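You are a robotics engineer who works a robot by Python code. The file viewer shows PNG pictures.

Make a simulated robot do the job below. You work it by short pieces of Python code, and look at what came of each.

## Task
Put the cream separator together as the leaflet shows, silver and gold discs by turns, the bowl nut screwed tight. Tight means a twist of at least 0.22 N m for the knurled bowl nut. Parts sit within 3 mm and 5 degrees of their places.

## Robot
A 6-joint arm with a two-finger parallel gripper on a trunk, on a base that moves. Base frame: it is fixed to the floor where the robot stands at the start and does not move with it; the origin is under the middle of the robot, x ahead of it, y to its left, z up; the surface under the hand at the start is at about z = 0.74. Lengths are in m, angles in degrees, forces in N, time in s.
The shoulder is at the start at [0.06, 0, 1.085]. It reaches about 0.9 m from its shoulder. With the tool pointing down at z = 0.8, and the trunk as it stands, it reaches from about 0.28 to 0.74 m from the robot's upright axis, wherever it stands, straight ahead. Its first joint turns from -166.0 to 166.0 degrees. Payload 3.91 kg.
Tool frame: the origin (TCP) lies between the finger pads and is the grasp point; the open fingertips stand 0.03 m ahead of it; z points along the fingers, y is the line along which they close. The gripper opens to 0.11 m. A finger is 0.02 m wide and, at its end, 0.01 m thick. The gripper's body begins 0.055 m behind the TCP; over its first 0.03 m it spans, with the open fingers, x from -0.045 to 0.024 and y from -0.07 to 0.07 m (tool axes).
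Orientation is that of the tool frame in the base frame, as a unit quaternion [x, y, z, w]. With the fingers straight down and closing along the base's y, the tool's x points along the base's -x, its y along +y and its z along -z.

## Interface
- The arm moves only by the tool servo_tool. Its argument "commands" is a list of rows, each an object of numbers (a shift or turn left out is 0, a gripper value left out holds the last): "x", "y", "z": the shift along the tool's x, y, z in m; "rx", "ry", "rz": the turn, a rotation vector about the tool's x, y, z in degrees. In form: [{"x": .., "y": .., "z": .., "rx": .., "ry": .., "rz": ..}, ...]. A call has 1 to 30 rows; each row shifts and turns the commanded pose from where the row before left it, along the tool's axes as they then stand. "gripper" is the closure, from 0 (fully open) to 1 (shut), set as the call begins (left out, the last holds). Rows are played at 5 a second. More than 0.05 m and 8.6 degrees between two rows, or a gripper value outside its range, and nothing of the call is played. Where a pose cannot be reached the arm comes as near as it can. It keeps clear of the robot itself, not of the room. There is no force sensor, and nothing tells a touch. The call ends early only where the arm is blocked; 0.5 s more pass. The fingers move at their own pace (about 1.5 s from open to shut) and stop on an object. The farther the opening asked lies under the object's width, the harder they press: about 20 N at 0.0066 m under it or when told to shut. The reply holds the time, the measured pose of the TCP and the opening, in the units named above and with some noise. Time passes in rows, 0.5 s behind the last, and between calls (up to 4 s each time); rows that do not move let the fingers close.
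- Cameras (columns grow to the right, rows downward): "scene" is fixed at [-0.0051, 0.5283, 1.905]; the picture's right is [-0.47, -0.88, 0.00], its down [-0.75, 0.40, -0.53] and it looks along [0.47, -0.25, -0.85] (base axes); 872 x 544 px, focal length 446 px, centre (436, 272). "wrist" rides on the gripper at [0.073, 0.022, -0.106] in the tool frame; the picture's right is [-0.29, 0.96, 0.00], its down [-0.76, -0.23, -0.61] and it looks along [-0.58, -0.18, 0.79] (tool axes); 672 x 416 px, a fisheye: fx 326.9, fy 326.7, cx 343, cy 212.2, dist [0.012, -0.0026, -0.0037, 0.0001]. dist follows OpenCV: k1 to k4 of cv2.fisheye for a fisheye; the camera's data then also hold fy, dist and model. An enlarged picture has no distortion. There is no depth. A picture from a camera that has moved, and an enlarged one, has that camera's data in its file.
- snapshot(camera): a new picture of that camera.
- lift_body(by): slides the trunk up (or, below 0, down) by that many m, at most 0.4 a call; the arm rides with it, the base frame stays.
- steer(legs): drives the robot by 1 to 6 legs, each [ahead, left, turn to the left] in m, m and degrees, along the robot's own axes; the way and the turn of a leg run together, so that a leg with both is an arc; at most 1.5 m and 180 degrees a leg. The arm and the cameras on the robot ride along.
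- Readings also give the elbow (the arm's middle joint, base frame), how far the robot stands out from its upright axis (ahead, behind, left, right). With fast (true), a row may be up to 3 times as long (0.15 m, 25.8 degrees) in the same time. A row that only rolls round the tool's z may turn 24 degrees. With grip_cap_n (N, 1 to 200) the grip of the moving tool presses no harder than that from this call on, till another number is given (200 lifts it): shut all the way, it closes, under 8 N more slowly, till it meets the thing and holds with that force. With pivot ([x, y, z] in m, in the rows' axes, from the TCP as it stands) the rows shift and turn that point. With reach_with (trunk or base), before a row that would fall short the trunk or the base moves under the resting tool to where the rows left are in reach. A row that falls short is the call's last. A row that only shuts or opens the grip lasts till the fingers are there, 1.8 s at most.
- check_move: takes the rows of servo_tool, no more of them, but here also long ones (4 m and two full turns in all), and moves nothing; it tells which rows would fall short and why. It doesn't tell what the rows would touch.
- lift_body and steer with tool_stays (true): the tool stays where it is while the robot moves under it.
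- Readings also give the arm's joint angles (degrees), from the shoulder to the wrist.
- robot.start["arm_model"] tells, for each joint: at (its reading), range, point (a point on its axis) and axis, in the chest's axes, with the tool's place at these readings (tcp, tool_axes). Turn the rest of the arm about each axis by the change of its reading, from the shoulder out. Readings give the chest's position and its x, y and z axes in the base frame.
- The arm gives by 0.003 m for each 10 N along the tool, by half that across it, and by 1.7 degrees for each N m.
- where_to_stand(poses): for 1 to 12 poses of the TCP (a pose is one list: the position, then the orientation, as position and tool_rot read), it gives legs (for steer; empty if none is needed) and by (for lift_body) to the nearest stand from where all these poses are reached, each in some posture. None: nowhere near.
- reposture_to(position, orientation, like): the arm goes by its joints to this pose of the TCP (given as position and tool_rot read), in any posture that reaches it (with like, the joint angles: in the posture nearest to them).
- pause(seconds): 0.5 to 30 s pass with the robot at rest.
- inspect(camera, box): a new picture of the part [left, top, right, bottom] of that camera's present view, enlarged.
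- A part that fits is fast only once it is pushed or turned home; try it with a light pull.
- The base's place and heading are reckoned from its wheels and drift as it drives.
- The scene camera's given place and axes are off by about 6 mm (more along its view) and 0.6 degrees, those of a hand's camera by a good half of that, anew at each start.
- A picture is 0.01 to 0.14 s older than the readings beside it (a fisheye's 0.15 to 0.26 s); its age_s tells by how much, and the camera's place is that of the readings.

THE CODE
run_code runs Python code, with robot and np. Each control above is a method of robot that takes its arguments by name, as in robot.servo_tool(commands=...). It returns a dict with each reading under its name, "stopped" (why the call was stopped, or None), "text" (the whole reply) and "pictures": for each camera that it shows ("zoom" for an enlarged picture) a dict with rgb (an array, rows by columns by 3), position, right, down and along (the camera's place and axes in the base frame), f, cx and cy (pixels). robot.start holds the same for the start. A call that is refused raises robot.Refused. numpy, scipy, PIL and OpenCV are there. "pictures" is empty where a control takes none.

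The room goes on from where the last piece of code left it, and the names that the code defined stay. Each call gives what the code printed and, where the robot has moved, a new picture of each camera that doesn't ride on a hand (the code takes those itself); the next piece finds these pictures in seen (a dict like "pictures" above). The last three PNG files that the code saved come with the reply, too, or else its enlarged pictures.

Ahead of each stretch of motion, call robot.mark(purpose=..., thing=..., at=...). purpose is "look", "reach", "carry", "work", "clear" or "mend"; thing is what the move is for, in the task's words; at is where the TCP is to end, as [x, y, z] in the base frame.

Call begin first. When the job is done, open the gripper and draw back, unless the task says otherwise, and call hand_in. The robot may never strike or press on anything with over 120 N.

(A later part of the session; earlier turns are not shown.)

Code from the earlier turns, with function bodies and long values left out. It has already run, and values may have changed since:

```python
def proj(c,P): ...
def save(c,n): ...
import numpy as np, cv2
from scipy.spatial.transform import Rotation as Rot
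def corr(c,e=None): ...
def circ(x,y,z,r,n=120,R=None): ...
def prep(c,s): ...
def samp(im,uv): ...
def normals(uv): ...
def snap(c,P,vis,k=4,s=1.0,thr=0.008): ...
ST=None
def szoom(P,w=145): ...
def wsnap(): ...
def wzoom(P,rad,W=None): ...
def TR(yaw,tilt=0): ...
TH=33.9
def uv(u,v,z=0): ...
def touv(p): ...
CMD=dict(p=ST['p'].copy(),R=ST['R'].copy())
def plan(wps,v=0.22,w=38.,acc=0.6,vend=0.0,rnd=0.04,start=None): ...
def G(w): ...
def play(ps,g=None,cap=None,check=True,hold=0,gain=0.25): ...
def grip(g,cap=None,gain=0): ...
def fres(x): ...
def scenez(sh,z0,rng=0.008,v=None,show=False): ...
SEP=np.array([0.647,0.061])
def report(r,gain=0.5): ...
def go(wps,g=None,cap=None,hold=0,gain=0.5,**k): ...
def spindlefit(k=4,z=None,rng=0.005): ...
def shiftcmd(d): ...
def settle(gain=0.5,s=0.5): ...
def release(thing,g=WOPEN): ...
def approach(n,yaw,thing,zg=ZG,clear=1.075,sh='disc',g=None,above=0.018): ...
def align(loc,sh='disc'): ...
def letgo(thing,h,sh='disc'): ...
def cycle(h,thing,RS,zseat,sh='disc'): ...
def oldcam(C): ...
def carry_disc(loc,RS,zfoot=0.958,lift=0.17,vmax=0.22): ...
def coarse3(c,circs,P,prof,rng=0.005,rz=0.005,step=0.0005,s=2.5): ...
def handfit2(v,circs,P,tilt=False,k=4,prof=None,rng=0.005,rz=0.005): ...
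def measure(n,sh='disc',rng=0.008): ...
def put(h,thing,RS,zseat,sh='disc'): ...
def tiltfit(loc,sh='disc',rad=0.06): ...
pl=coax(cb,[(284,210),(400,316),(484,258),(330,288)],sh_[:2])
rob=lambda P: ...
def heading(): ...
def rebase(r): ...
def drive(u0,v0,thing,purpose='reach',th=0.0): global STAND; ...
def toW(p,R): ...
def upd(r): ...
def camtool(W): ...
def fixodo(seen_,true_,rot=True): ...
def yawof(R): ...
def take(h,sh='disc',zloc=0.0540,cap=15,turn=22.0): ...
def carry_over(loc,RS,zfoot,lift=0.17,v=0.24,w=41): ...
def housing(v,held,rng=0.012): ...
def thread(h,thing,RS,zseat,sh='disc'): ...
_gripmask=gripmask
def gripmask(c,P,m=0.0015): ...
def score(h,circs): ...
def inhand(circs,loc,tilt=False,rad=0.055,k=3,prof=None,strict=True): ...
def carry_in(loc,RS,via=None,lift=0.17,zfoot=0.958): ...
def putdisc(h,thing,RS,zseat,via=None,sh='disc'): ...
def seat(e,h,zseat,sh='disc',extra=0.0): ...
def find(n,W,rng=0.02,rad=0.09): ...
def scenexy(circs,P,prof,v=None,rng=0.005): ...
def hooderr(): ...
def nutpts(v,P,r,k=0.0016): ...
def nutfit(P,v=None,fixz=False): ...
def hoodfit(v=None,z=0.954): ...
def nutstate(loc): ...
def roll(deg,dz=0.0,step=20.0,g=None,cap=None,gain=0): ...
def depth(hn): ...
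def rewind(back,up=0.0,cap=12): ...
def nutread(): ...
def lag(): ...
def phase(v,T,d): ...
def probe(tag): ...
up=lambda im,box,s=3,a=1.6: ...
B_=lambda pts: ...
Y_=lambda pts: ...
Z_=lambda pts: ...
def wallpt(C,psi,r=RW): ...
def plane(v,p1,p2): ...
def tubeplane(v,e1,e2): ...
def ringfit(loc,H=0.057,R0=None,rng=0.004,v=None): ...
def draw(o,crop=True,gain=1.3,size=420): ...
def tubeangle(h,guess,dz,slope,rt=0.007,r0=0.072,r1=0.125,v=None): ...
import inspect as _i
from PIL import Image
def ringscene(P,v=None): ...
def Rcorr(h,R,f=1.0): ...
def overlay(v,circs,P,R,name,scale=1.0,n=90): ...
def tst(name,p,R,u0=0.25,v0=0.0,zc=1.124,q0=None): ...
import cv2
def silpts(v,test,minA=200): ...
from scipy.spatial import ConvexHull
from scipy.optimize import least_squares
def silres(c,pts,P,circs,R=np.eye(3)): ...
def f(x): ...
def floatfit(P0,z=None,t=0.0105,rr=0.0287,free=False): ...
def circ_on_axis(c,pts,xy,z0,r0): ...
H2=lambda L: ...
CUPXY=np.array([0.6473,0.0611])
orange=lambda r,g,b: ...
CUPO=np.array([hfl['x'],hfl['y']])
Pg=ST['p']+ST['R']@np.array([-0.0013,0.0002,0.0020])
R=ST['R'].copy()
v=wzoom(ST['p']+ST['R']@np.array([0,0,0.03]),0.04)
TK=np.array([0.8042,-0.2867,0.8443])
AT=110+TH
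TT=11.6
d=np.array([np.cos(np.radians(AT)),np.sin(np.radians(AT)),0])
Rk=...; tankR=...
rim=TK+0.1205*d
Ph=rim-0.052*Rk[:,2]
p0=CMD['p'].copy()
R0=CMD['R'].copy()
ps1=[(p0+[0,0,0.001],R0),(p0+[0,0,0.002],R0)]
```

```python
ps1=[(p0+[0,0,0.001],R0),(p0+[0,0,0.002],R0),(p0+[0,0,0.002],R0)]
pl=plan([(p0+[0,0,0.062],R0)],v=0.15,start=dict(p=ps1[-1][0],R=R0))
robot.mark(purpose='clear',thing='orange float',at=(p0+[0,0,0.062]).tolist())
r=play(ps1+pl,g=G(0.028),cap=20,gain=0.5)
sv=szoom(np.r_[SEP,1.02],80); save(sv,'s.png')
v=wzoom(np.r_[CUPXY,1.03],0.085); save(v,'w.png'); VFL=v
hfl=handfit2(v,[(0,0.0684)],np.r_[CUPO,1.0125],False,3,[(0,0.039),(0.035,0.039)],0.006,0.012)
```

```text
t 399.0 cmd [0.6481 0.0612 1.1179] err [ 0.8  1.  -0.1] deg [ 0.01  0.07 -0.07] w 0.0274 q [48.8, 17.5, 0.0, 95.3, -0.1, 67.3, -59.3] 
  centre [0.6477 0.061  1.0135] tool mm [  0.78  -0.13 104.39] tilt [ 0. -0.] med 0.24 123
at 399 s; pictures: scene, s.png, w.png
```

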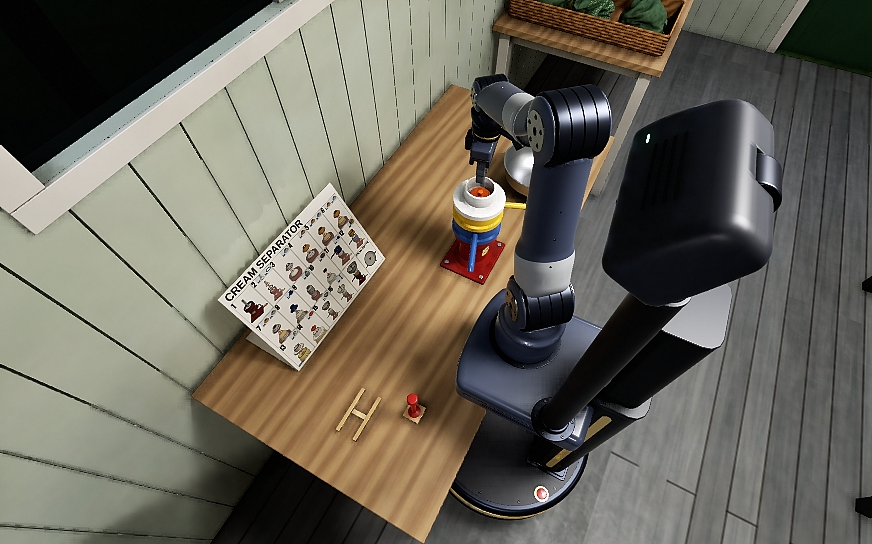

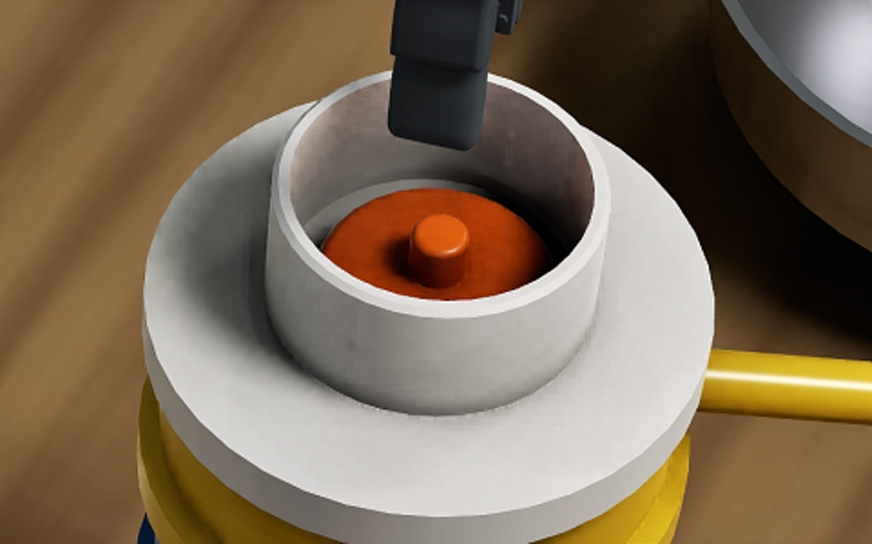

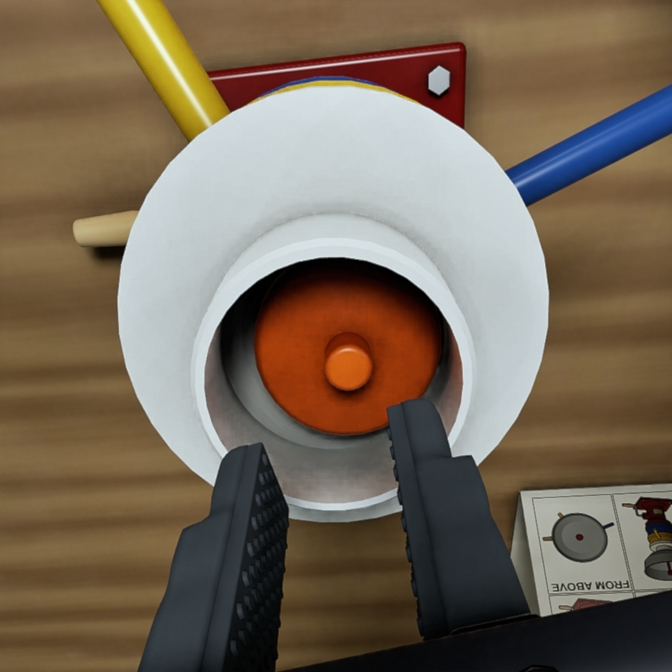

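```python
def knobfit(P0,zk,rk=0.0066):
    v=wzoom(np.r_[P0[:2],zk],0.02); return v
v=wzoom(np.r_[CUPO,1.03],0.042); c=corr(v); save(v,'w.png'); VF2=v
pts=silpts(v,orange)
cir=[(0.002,0.0287),(0.0085,0.0287),(0,0.0267),(0.0105,0.0267)]
k=(pts[:,1]>250)&~((pts[:,0]>440)&(pts[:,1]>440))
x=np.array([0.645,0.063,1.0145])
for it in range(3):
    res=silres(c,pts,x,cir); kk=k&(abs(res)<(60,8,3)[it])
    s=least_squares(lambda y:silres(c,pts[kk],np.r_[y,1.0145],cir),x[:2],loss='cauchy',x_scale=0.001); x=np.r_[s.x,1.0145]
print('float',x,np.median(abs(s.fun)),kk.sum(),'tool',ST['R'].T@(x-ST['p'])*1000)
hcu=handfit2(v,[(0,0.036),(-0.001,0.0396)],np.r_[hfl['x'],hfl['y'],1.049],False,3,None,0.002,0.003)
v=wzoom(np.r_[CUPXY,1.03],0.085)
hfl=handfit2(v,[(0,0.0684)],np.r_[CUPO,1.0125],False,3,[(0,0.039),(0.035,0.039)],0.006,0.006)
print('float - cup',(x[:2]-[hcu['x'],hcu['y']])*1000,(x[:2]-[hfl['x'],hfl['y']])*1000)
save(draw(hcu,size=600),'o.png')
```

```text
float [0.6432 0.0638 1.0145] 0.45623537996920405 436 tool [  2.0022   5.0093 103.4103]
  centre [0.6487 0.0616 1.0492] tool mm [-0.23 -0.36 68.73] tilt [-0.  0.] med 0.27 124
  centre [0.6477 0.061  1.0135] tool mm [  0.77  -0.14 104.38] tilt [ 0. -0.] med 0.24 123
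float - cup [-5.4765  2.1872] [-4.5106  2.7604]
at 399 s; pictures: w.png, o.png
```

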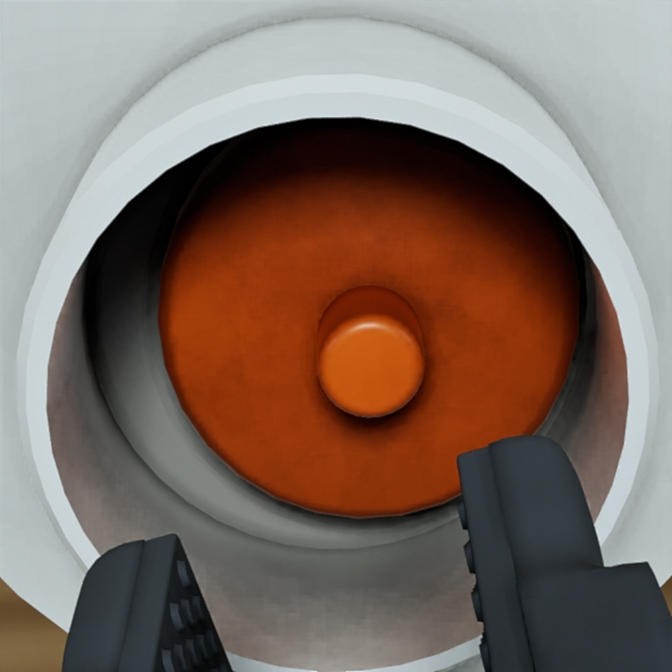

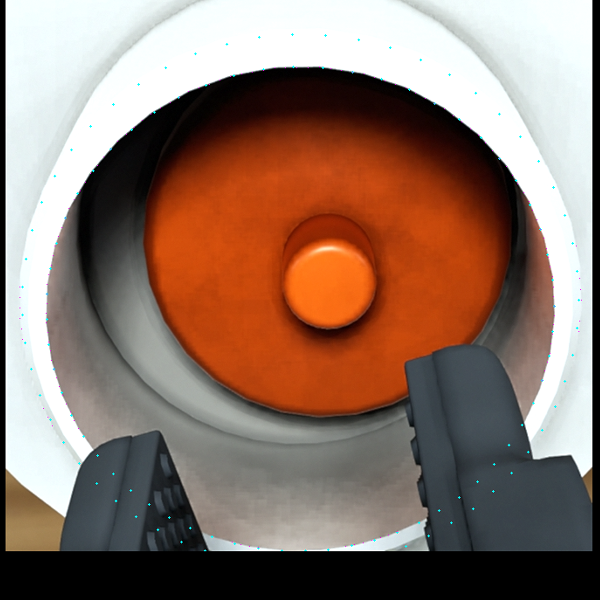

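```python
ctr=np.array([0.6481,0.0613])
R=TR(45)
Pg=np.r_[ctr,1.0605]+R@np.array([0.0006,0.0004,0])
robot.mark(purpose='mend',thing='orange float',at=Pg.tolist())
r=go([(Pg,R)],g=G(0.031),cap=6,v=0.07,gain=0.5)
settle()
v=wzoom(np.r_[CUPXY,1.03],0.085)
hfl=handfit2(v,[(0,0.0684)],np.r_[CUPO,1.0125],False,3,[(0,0.039),(0.035,0.039)],0.004,0.004)
v=wzoom(ST['p']+ST['R']@np.array([0,0,0.03]),0.04)
save(v,'w.png')
```

```text
t 400.2 cmd [0.6474 0.0612 1.0605] err [-0.7 -1.  -0.4] deg [-0.04  0.2   0.1 ] w 0.0304 q [49.2, 22.4, 0.0, 100.4, -0.1, 57.3, -59.6] 
t 400.7 cmd [0.647  0.0606 1.0603] err [-0.4 -0.5  0.3] deg [-0.02  0.07  0.04] w 0.0304 q [49.2, 22.4, 0.0, 100.4, -0.1, 57.4, -59.6] 
  centre [0.6486 0.0616 1.0128] tool mm [-2.21 -0.52 47.62] tilt [-0. -0.] med 0.25 103
at 401 s; pictures: scene, w.png
```

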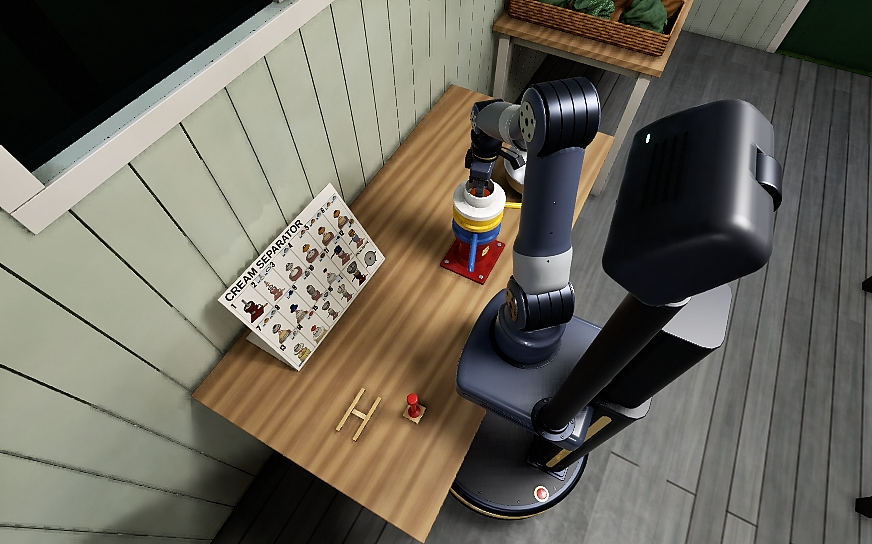

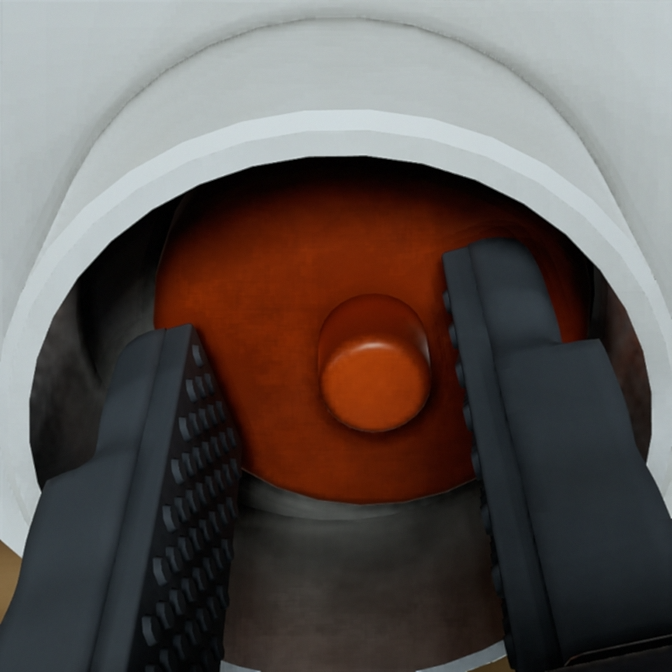

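```python
def floatincup():
    v=wzoom(ST['p']+ST['R']@np.array([0,0,0.03]),0.04); c=corr(v)
    im=cv2.GaussianBlur(v['rgb'].astype(np.float32),(0,0),1.0)
    m=((im[...,0]>35)&(im[...,0]>2.0*im[...,1])&(im[...,0]>3*im[...,2])).astype(np.uint8)
    cs,_=cv2.findContours(m,cv2.RETR_EXTERNAL,cv2.CHAIN_APPROX_NONE)
    pts=np.vstack([q[:,0,:] for q in cs if cv2.contourArea(q)>300]).astype(float); pts=pts[pts[:,1]>265]
    H=ConvexHull(pts); pts=pts[abs((pts@H.equations[:,:2].T+H.equations[:,2]).max(1))<1.5]
    z=1.0145; x=np.r_[(ST['p']+ST['R']@np.array([0,0,0.045]))[:2],z]
    for it in range(4):
        res=silres(c,pts,x,cir); kk=(abs(res)<(60,15,5,3)[it])
        s=least_squares(lambda y:silres(c,pts[kk],np.r_[y,z],cir),x[:2],loss='cauchy',x_scale=0.001); x=np.r_[s.x,z]
    print('  float',np.round(x,4),'med',round(np.median(abs(s.fun)),2),kk.sum(),'tool',np.round(ST['R'].T@(x-ST['p'])*1000,2))
    return x,v
x,v=floatincup()
r=grip(G(0.008),6)
settle(0)
x,v=floatincup(); save(v,'w.png')
v=wzoom(np.r_[CUPXY,1.03],0.085)
hfl=handfit2(v,[(0,0.0684)],np.r_[CUPO,1.0125],False,3,[(0,0.039),(0.035,0.039)],0.004,0.004)
hcu=handfit2(v,[(0,0.036),(-0.001,0.0396)],np.r_[hfl['x'],hfl['y'],1.049],False,3,None,0.002,0.002)
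save(draw(hcu,size=600,gain=1.0),'o.png')
```

```text
float [0.6445 0.0644 1.0145] med 0.34 284 tool [-1.36  4.43 45.96]
t 402.3 cmd [0.6468 0.0604 1.0605] err [-0.7 -0.1 -0.8] deg [ 0.13 -0.44  0.12] w 0.0131 q [49.3, 22.2, 0.0, 100.7, 0.1, 56.8, -59.9] 
t 402.8 cmd [0.6468 0.0604 1.0605] err [-0.8 -0.1 -0.8] deg [ 0.12 -0.43  0.12] w 0.0131 q [49.3, 22.2, 0.0, 100.8, 0.1, 56.8, -59.9] 
  float [0.6482 0.0615 1.0145] med 0.7 324 tool [-1.86 -0.24 45.95]
  centre [0.6486 0.0612 1.0134] tool mm [-1.96 -0.7  47.03] tilt [ 0. -0.] med 0.25 115
  centre [0.6496 0.0617 1.0492] tool mm [-2.9  -1.02 11.21] tilt [-0.  0.] med 0.95 156
at 403 s; pictures: scene, w.png, o.png
```

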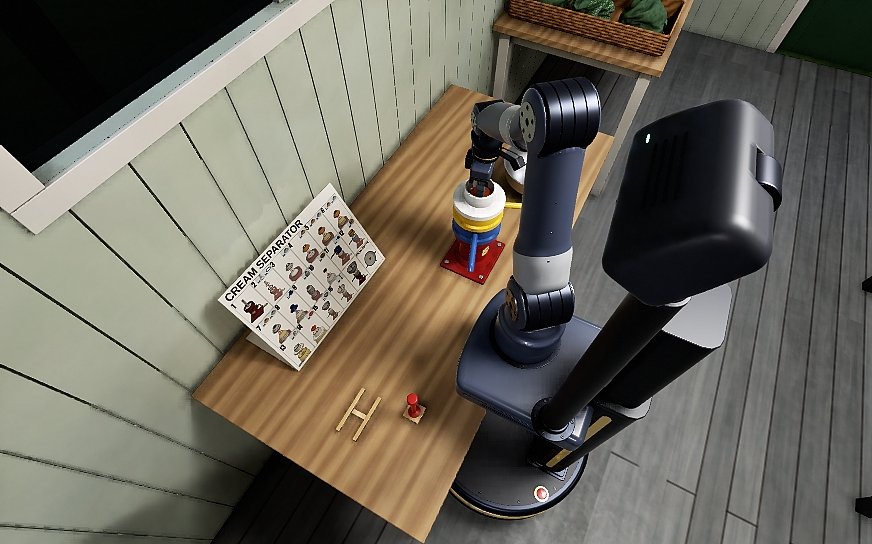

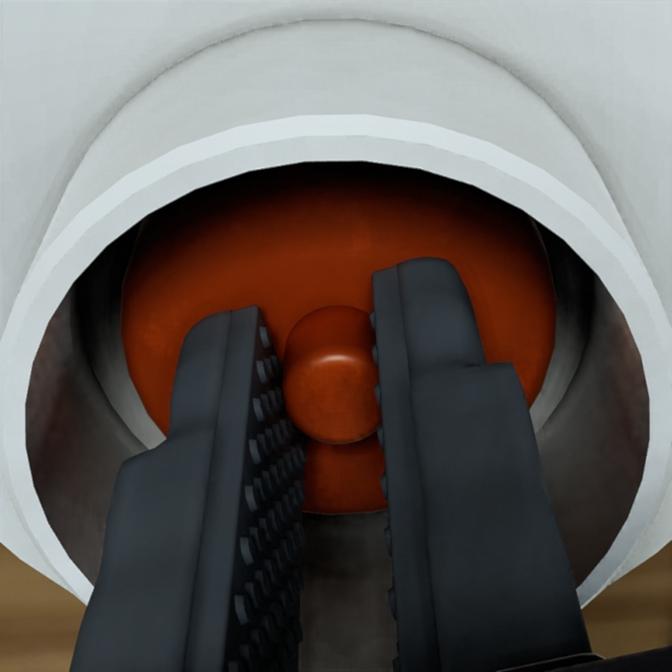

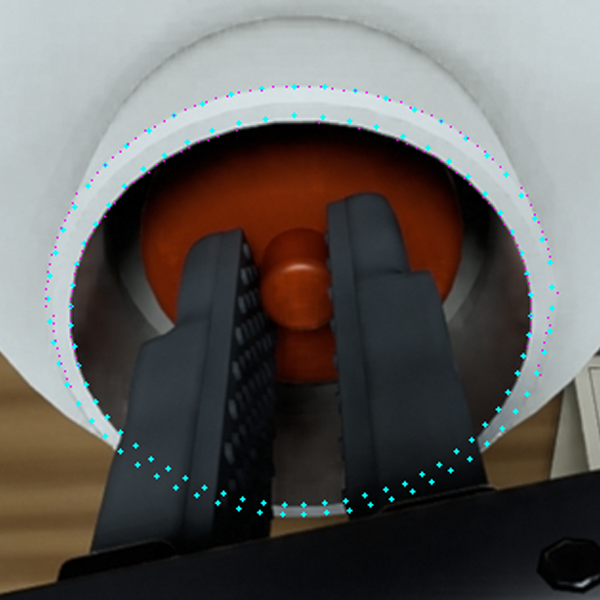

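```python
robot.mark(purpose='clear',thing='orange float',at=CMD['p'].tolist())
r=grip(G(0.024),6)
x,v=floatincup(); save(v,'w.png')
v=wzoom(np.r_[CUPXY,1.03],0.085)
hfl=handfit2(v,[(0,0.0684)],np.r_[CUPO,1.0125],False,3,[(0,0.039),(0.035,0.039)],0.004,0.004)
```

```text
t 403.4 cmd [0.6468 0.0604 1.0605] err [-0.6 -0.6  0.1] deg [ 0.17 -0.44  0.18] w 0.0241 q [49.3, 22.2, 0.0, 100.6, 0.1, 56.9, -59.9] 
  float [0.6484 0.0622 1.0145] med 0.51 275 tool [-2.49  0.05 45.95]
  centre [0.6488 0.0621 1.0137] tool mm [-2.71 -0.24 46.76] tilt [ 0. -0.] med 0.26 108
at 403 s; pictures: scene, w.png
```

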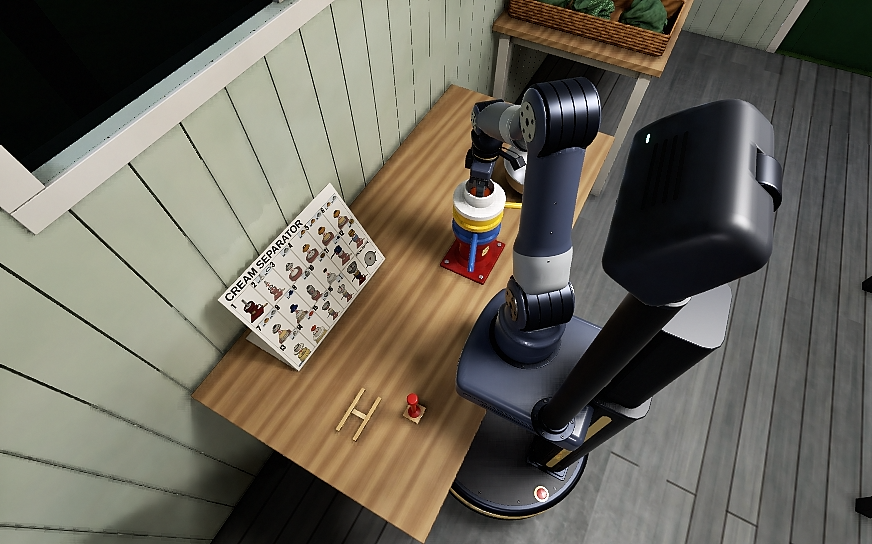

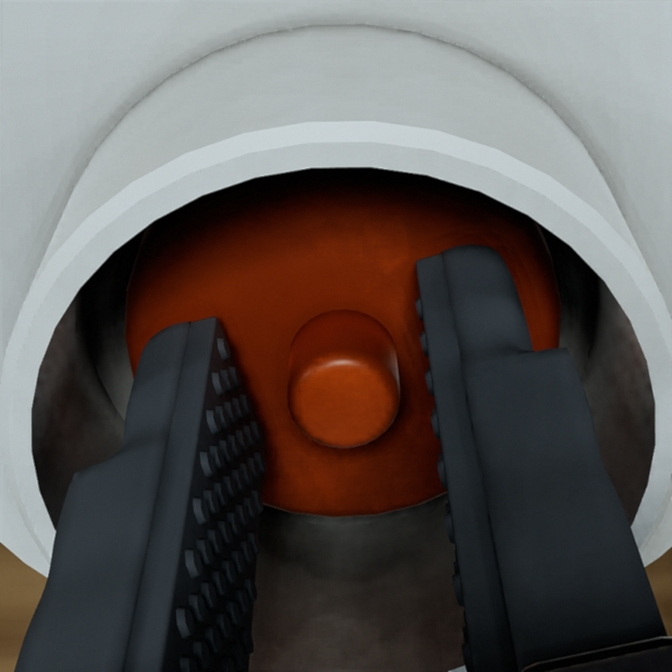

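```python
CUPO=np.array([0.6485,0.0615])
p0=CMD['p'].copy(); R0=CMD['R'].copy()
wps=[(p0+[0,0,0.062],R0,0.02),(uv(0.49,-0.50,1.10),tankR(AT,6),0.08),(Ph-0.05*Rk[:,2],Rk,0.03),(Ph,Rk)]
ps=plan(wps)
for p,R in ps: print(np.round(touv(p),3),round(p[2],3),round(yawof(R),1), round(np.linalg.norm(p[:2]-CUPO),3))
```

```text
[ 0.571 -0.311] 1.073 45.1 0.002
[ 0.57  -0.311] 1.108 45.1 0.002
[ 0.559 -0.337] 1.119 46.3 0.029
[ 0.543 -0.376] 1.115 48.1 0.072
[ 0.526 -0.416] 1.11 50.0 0.115
[ 0.51  -0.453] 1.103 51.8 0.156
[ 0.496 -0.484] 1.087 53.6 0.19
[ 0.484 -0.509] 1.061 53.9 0.217
[ 0.475 -0.526] 1.025 53.9 0.236
[ 0.467 -0.54 ] 0.985 53.9 0.252
[ 0.462 -0.552] 0.948 53.9 0.266
[ 0.461 -0.559] 0.919 53.9 0.272
[ 0.462 -0.562] 0.902 53.9 0.275
[ 0.463 -0.563] 0.895 53.9 0.276
at 403 s; pictures: none, as the robot has not moved
```

```python
robot.mark(purpose='reach',thing='steel tank',at=Ph.tolist())
r=play(ps,cap=20,gain=0.5)
settle()
save(wsnap(),'w2.png')
v=wzoom(TK+0.05*d,0.13); 
ht=handfit2(v,[(0,0.1226),(0,0.1185)],TK,False,4,None,0.008,0.003)
save(draw(ht,size=800),'o.png'); save(v,'w.png')
```

```text
t 406.8 cmd [ 0.6984 -0.2095  0.8952] err [ 2.2 -1.3 -1.7] deg [ 0.01 -0.45  0.07] w 0.0241 q [76.3, 57.1, 0.0, 76.3, 2.5, 34.6, -97.5] 
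t 407.3 cmd [ 0.6995 -0.2102  0.8944] err [ 1.1 -0.6 -0.7] deg [ 0.01 -0.18  0.03] w 0.0241 q [76.3, 57.1, 0.0, 76.4, 2.5, 34.6, -97.4] 
  centre [ 0.8034 -0.2842  0.8462] tool mm [  -1.07 -114.39   72.95] tilt [-0.  0.] med 0.55 238
at 407 s; pictures: scene, w2.png, o.png, w.png
```

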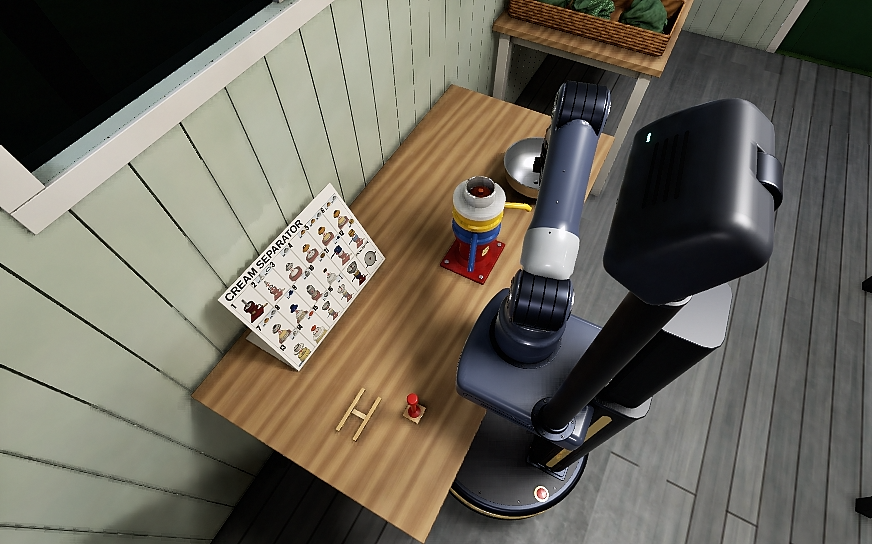

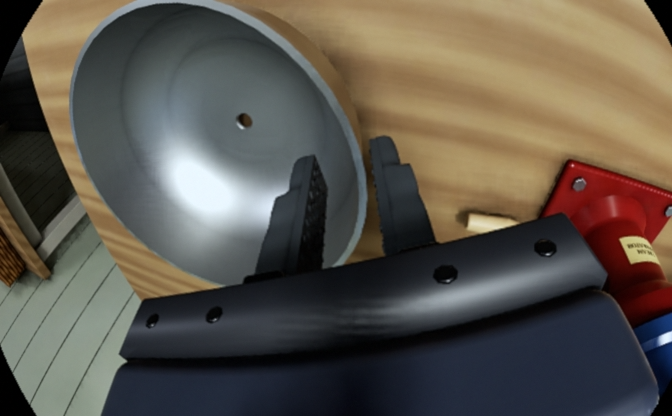

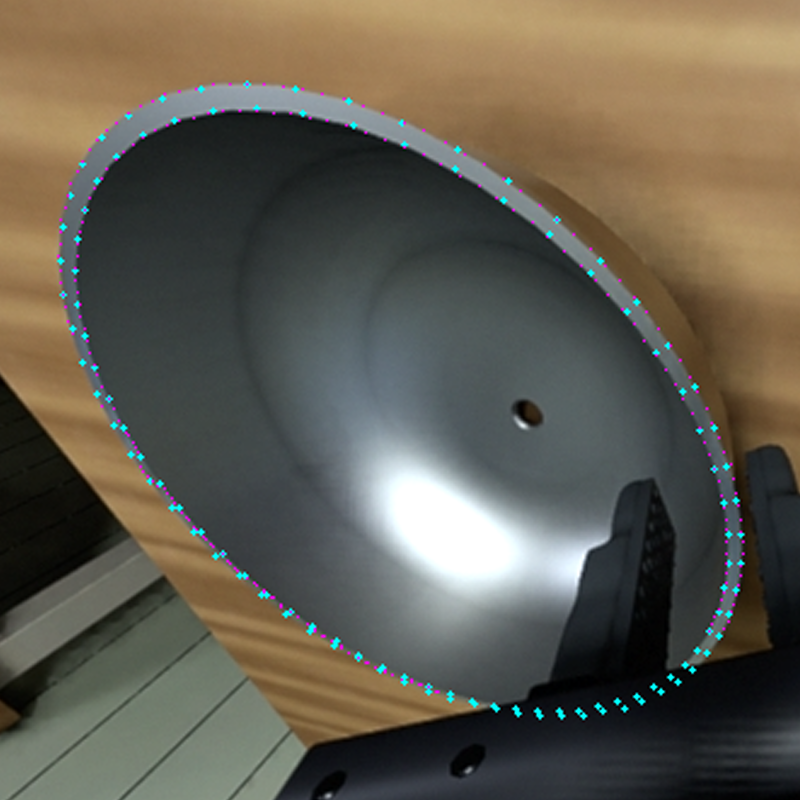

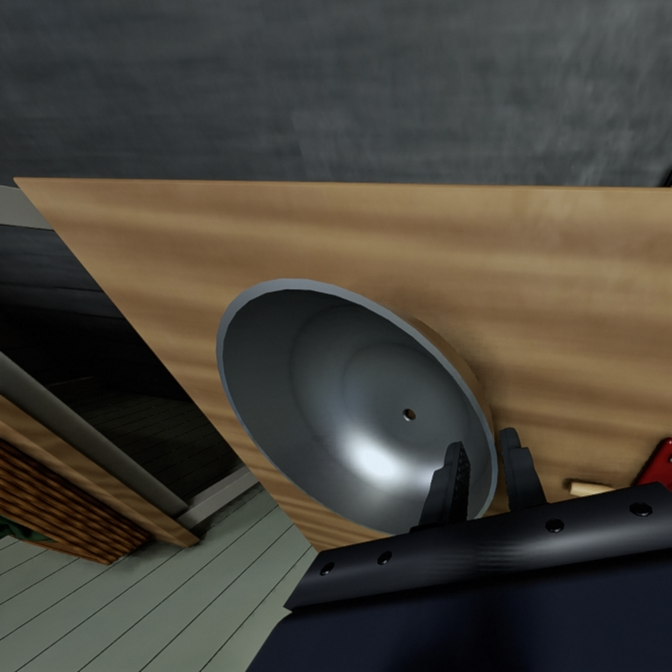

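```python
TK2=ht['P'].copy()
vz=wzoom(TK2+[0,0,-0.07],0.085); c=corr(vz)
im=vz['rgb'].astype(float); im=np.clip((im/255)**0.6*320,0,255).astype(np.uint8).copy()
im=cv2.resize(im,None,fx=2,fy=2,interpolation=cv2.INTER_CUBIC)
a=np.linspace(0,2*np.pi,48,endpoint=False)
for dz,rr in [(-0.0501,0.1088),(-0.0851,0.0785),(-0.093,0.0089),(-0.0537,0.1109),(0,0.1226),(0,0.1185)]:
    for q_ in proj(c,TK2+np.c_[rr*np.cos(a),rr*np.sin(a),np.full(48,dz)]):
        if np.isfinite(q_[0]) and abs(q_[0])<3000 and abs(q_[1])<3000: cv2.circle(im,(int(q_[0]*2+.5),int(q_[1]*2+.5)),2,(255,0,0) if rr==0.1109 else (0,255,255),-1)
Image.fromarray(im).save('o.png')
```

```text
at 407 s; pictures: o.png
```

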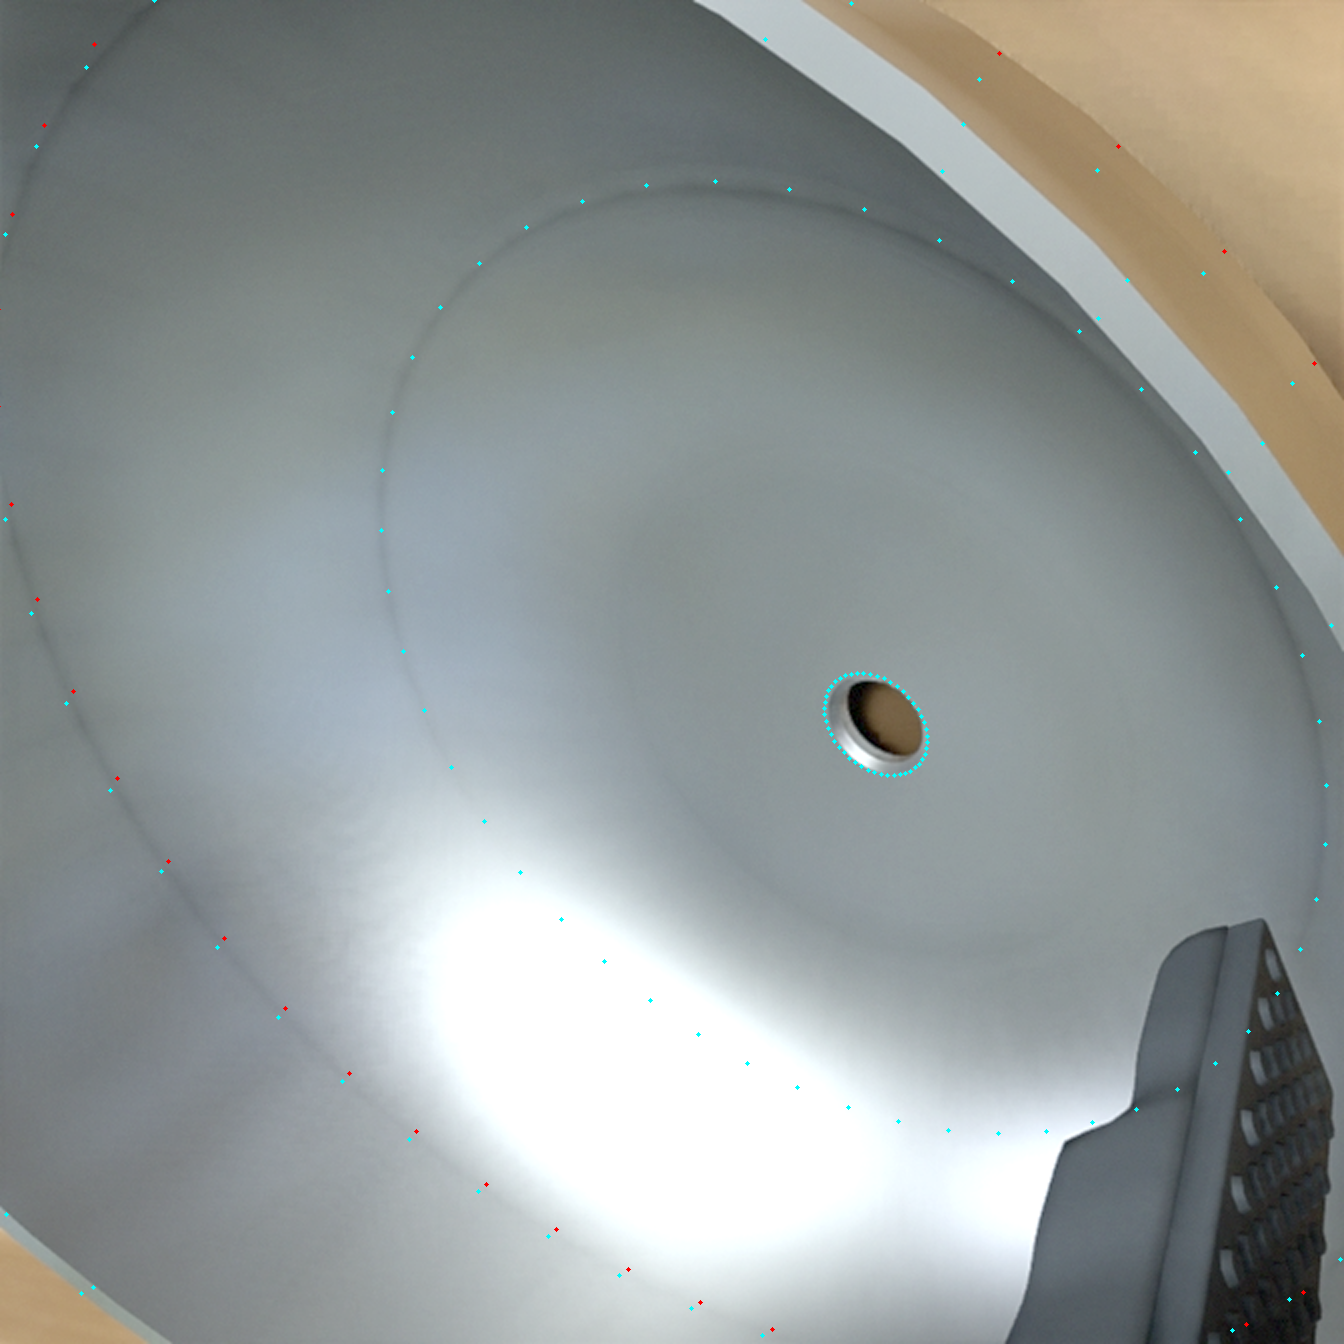

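```python
rim=TK2+0.1205*d
Pg=rim+0.0155*Rk[:,2]
robot.mark(purpose='reach',thing='steel tank',at=Pg.tolist())
r=go([(rim-0.036*Rk[:,2],Rk,0.008),(Pg,Rk)],v=0.08)
settle()
def tankfit(P,R0=np.eye(3),rng=0.004,tilt=True,name=None):
    """rim circles in a wide view and the hole in a narrow one; returns rim centre and axes"""
    P=np.array(P,float); R=R0.copy()
    v1=wzoom(P+0.05*(ST['p']-P)/np.linalg.norm(ST['p']-P),0.085); c1=corr(v1)
    v2=wzoom(P-0.093*R[:,2],0.03); c2=corr(v2)
    return v1,c1,v2,c2
v=wzoom(TK2+0.05*d,0.10)
ht=handfit2(v,[(0,0.1226),(0,0.1185)],TK2,False,4,None,0.004,0.002)
print('wall in tool frame',np.round(1000*ST['R'].T@(ht['P']+0.1205*d-ST['p']),1))
save(draw(ht,size=800),'o.png'); save(wsnap(),'w.png')
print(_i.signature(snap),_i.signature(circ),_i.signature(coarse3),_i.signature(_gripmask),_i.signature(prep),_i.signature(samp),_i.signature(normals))
```

```text
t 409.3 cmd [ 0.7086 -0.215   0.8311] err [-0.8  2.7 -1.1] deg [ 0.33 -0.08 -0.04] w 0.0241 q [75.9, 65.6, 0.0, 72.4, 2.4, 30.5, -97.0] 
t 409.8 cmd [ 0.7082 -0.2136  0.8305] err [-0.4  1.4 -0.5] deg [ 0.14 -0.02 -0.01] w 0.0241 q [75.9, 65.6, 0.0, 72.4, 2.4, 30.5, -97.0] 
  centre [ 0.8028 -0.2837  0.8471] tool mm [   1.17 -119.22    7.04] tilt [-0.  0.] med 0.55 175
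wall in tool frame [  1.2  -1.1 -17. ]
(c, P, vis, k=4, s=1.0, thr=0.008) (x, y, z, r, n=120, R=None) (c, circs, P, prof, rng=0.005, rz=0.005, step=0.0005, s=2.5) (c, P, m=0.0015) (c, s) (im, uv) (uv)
at 410 s; pictures: scene, o.png, w.png
```

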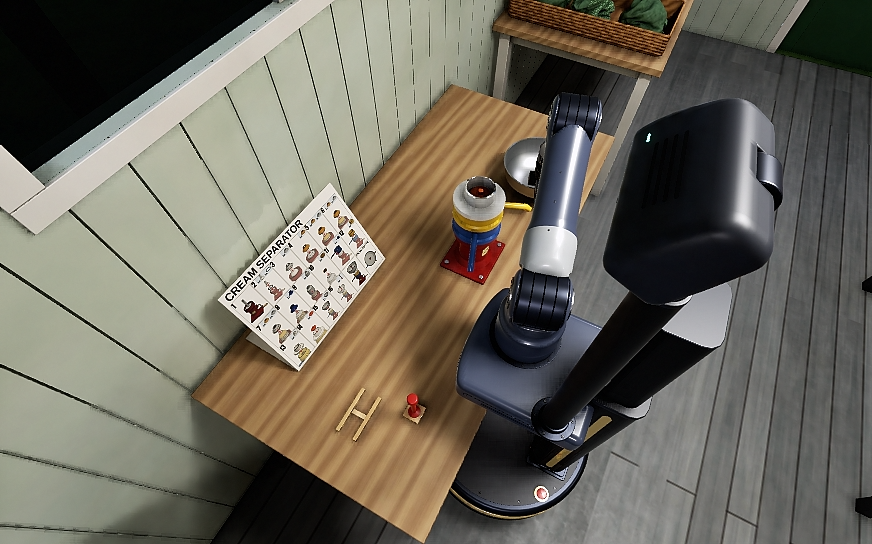

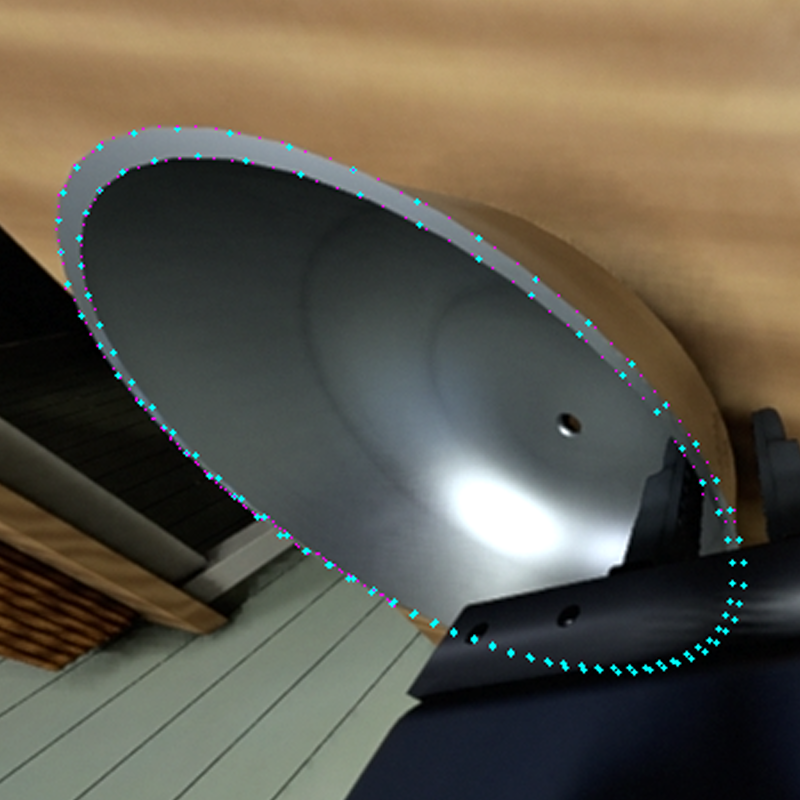

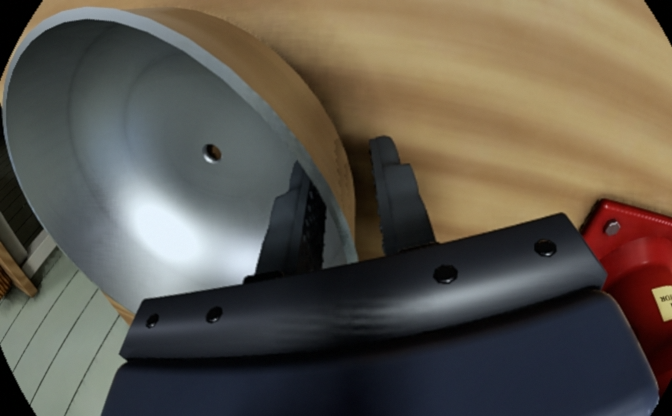

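```python
from scipy.ndimage import map_coordinates, gaussian_filter
def edges(c,X,vis,k=4,thr=0.01):
    """snap the projected closed curve X to the strongest edge along its normal; returns points, normals, indices"""
    im=gaussian_filter(c['rgb'].astype(float)/255,(1,1,0)); px=np.array(proj(c,X))[:,:2]
    t=np.roll(px,-1,0)-np.roll(px,1,0); n=np.c_[t[:,1],-t[:,0]]; n/=np.linalg.norm(n,axis=1)[:,None]+1e-9
    H,W=im.shape[:2]; ok=vis&np.isfinite(px).all(1)&(px[:,0]>k+3)&(px[:,0]<W-k-4)&(px[:,1]>k+3)&(px[:,1]<H-k-4)
    ss=np.arange(-k-1,k+1.01,0.25); out=[];idx=[]
    for i in np.where(ok)[0]:
        q=px[i]+ss[:,None]*n[i]; val=np.stack([map_coordinates(im[...,j],[q[:,1],q[:,0]],order=1) for j in range(3)],1)
        g=np.linalg.norm(val[8:]-val[:-8],axis=1)/2; j=g.argmax()
        if g[j]>thr and 0<j<len(g)-1: out.append(px[i]+ss[j+4]*n[i]); idx.append(i)
    return np.array(out).reshape(-1,2),n[idx],np.array(idx,int)
def ring3(P,R,dz,r,n):
    a=np.linspace(0,2*np.pi,n,endpoint=False); return P+np.c_[r*np.cos(a),r*np.sin(a),np.full(n,dz)]@R.T
def tankfit(P,R0=np.eye(3),k0=8,show=None):
    P=np.array(P,float); R=R0.copy()
    dd=ST['p']-P; dd/=np.linalg.norm(dd)
    c1=corr(wzoom(P+0.05*dd,0.10)); c2=corr(wzoom(P-0.093*R[:,2],0.035))
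    spec=[(c1,0,0.1226,240),(c1,0,0.1185,240),(c1,-0.0537,0.1109,240),(c2,-0.093,0.0089,60)]
    for k in (k0,4,2.5):
        obs=[]
        for j,(c,dz,r_,n) in enumerate(spec):
            X=ring3(P,R,dz,r_,n); vis=np.array(_gripmask(c,X),bool)
            if GM_INV: vis=~vis
            rad=X-(P+dz*R[:,2]); rad/=np.linalg.norm(rad,axis=1)[:,None]; tc=c['position']-X
            if j==2: vis&=((rad*np.cos(0.2)-R[:,2]*np.sin(0.2))*tc).sum(1)>0.008
            if j==3: vis&=(rad*tc).sum(1)<0.03
            e,nn,idx=edges(c,X,vis,k if j!=3 else 1.5*k); obs.append((e,nn,idx))
        def f(x):
            Pn=P+x[:3]; Rn=Rot.from_rotvec([x[3],x[4],0]).as_matrix()@R; o=[]
            for j,((c,dz,r_,n),(e,nn,idx)) in enumerate(zip(spec,obs)):
                if len(idx): o.append(((np.array(proj(c,ring3(Pn,Rn,dz,r_,n)[idx]))[:,:2]-e)*nn).sum(1)*(0.6 if j==3 else 1))
            return np.concatenate(o)
        s=least_squares(f,np.zeros(5),loss='cauchy',f_scale=0.7,x_scale=[.001]*3+[.01]*2)
        P=P+s.x[:3]; R=Rot.from_rotvec([s.x[3],s.x[4],0]).as_matrix()@R
    az=R[:,2]; tilt=np.degrees([-az[1],az[0]]); foot=P-0.1046*az
    print('  tank rim',np.round(P,4),'tilt',np.round(tilt,2),'foot',np.round(foot,4),'foot in tool',np.round(1000*ST['R'].T@(foot-ST['p']),1),'axis in tool',np.round(np.degrees(ST['R'].T@az),2)[:2],'med',round(np.median(abs(s.fun)),2),[len(o[2]) for o in obs])
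    if show:
        ims=[]
        for cc in (c1,c2):
            im=np.clip(cc['rgb'].astype(float)*1.3,0,255).astype(np.uint8).copy()
            for (c,dz,r_,n),(e,nn,idx) in zip(spec,obs):
                if c is cc:
                    for q_ in np.array(proj(c,ring3(P,R,dz,r_,n)[idx]))[::2]: cv2.circle(im,(int(round(q_[0])),int(round(q_[1]))),1,(0,255,255),-1)
                    for q_ in e: im[int(round(q_[1])),int(round(q_[0]))]=(255,0,255)
            ims.append(im)
        Image.fromarray(np.hstack(ims)).save(show)
    return dict(P=P,R=R,foot=foot,axis=az,floc=ST['R'].T@(foot-ST['p']),aloc=ST['R'].T@az)
c=corr(v); test=_gripmask(c,np.array([TK2-0.093*np.array([0,0,1]),ST['p']+ST['R']@np.array([-0.05,0,-0.02])])); print(test)
GM_INV=not bool(test[0])
t0=tankfit(ht['P'],k0=4,show='o.png')
```

```text
[ True False]
  tank rim [ 0.803  -0.2839  0.8464] tilt [-0.21  0.14] foot [ 0.8027 -0.2843  0.7418] foot in tool [  2.2 -98.6 110.2] axis in tool [ -0.52 -11.4 ] med 0.49 [134, 124, 39, 25]
at 410 s; pictures: o.png
```

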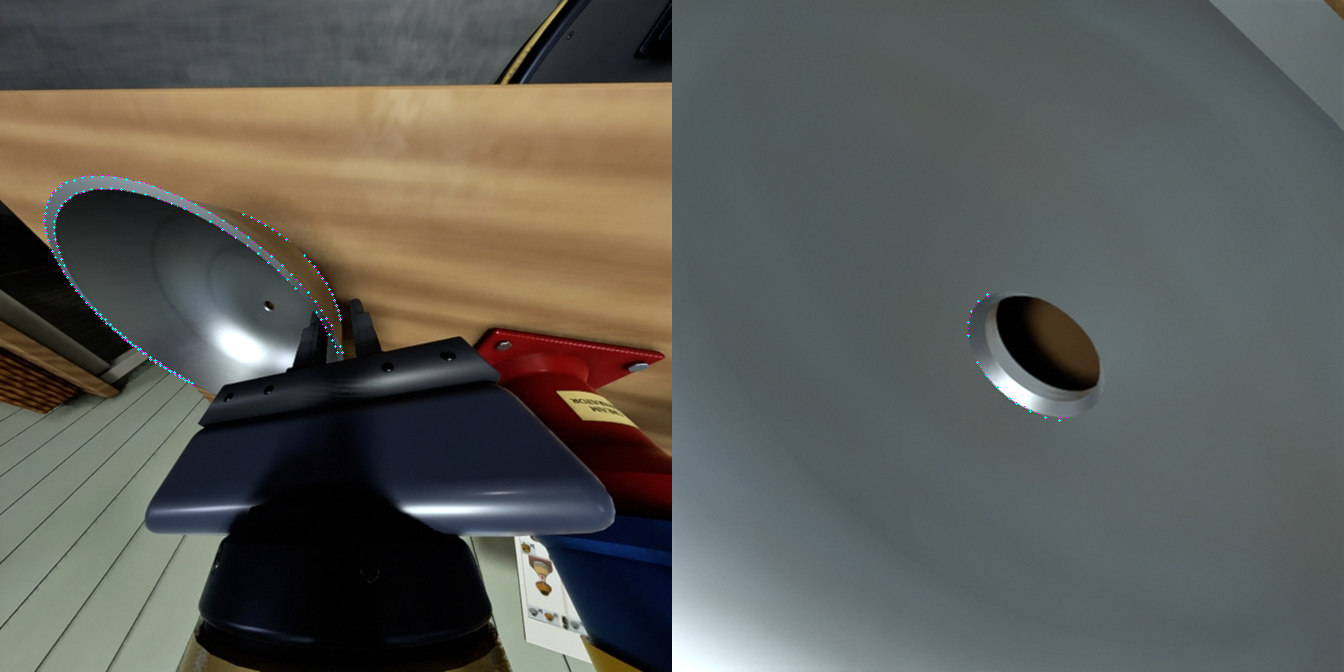

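```python
r=grip(1.0,200)
print(ST['w'])
robot.mark(purpose='carry',thing='steel tank',at=(CMD['p']+[0,0,0.03]).tolist())
t1=tankfit(t0['P'],k0=6)
r=go([(CMD['p']+[0,0,0.03],CMD['R'])],v=0.06,gain=0.5)
settle(0.7)
t2=tankfit(ST['p']+ST['R']@(t1['floc']+0.1046*t1['aloc']),k0=10,show='o.png')
save(wsnap(),'w.png')
```

```text
t 410.6 cmd [ 0.708  -0.213   0.8303] err [-0.9  0.4  1.8] deg [0.09 0.06 0.14] w 0.0062 q [75.9, 65.6, 0.0, 72.3, 2.4, 30.7, -97.1] 
0.0062
  tank rim [ 0.7998 -0.2825  0.8465] tilt [-0.36 -0.34] foot [ 0.8004 -0.2832  0.7419] foot in tool [  2.6 -96.1 109.7] axis in tool [ -0.36 -10.93] med 0.48 [132, 115, 29, 25]
t 411.8 cmd [ 0.708  -0.213   0.8603] err [ 1.3 -0.7  0.5] deg [-0.06  0.05 -0.04] w 0.0062 q [75.8, 62.0, 0.0, 73.1, 2.1, 33.4, -96.6] 
t 412.3 cmd [ 0.7087 -0.2133  0.8605] err [ 0.9 -0.3  0. ] deg [-0.11  0.05  0.04] w 0.0062 q [75.8, 62.0, 0.0, 73.1, 2.1, 33.4, -96.6] 
  tank rim [ 0.8009 -0.2833  0.8765] tilt [-0.4  -0.17] foot [ 0.8012 -0.284   0.7719] foot in tool [  2.9 -95.8 109.9] axis in tool [ -0.37 -11.06] med 0.49 [131, 117, 27, 26]
at 412 s; pictures: scene, o.png, w.png
```

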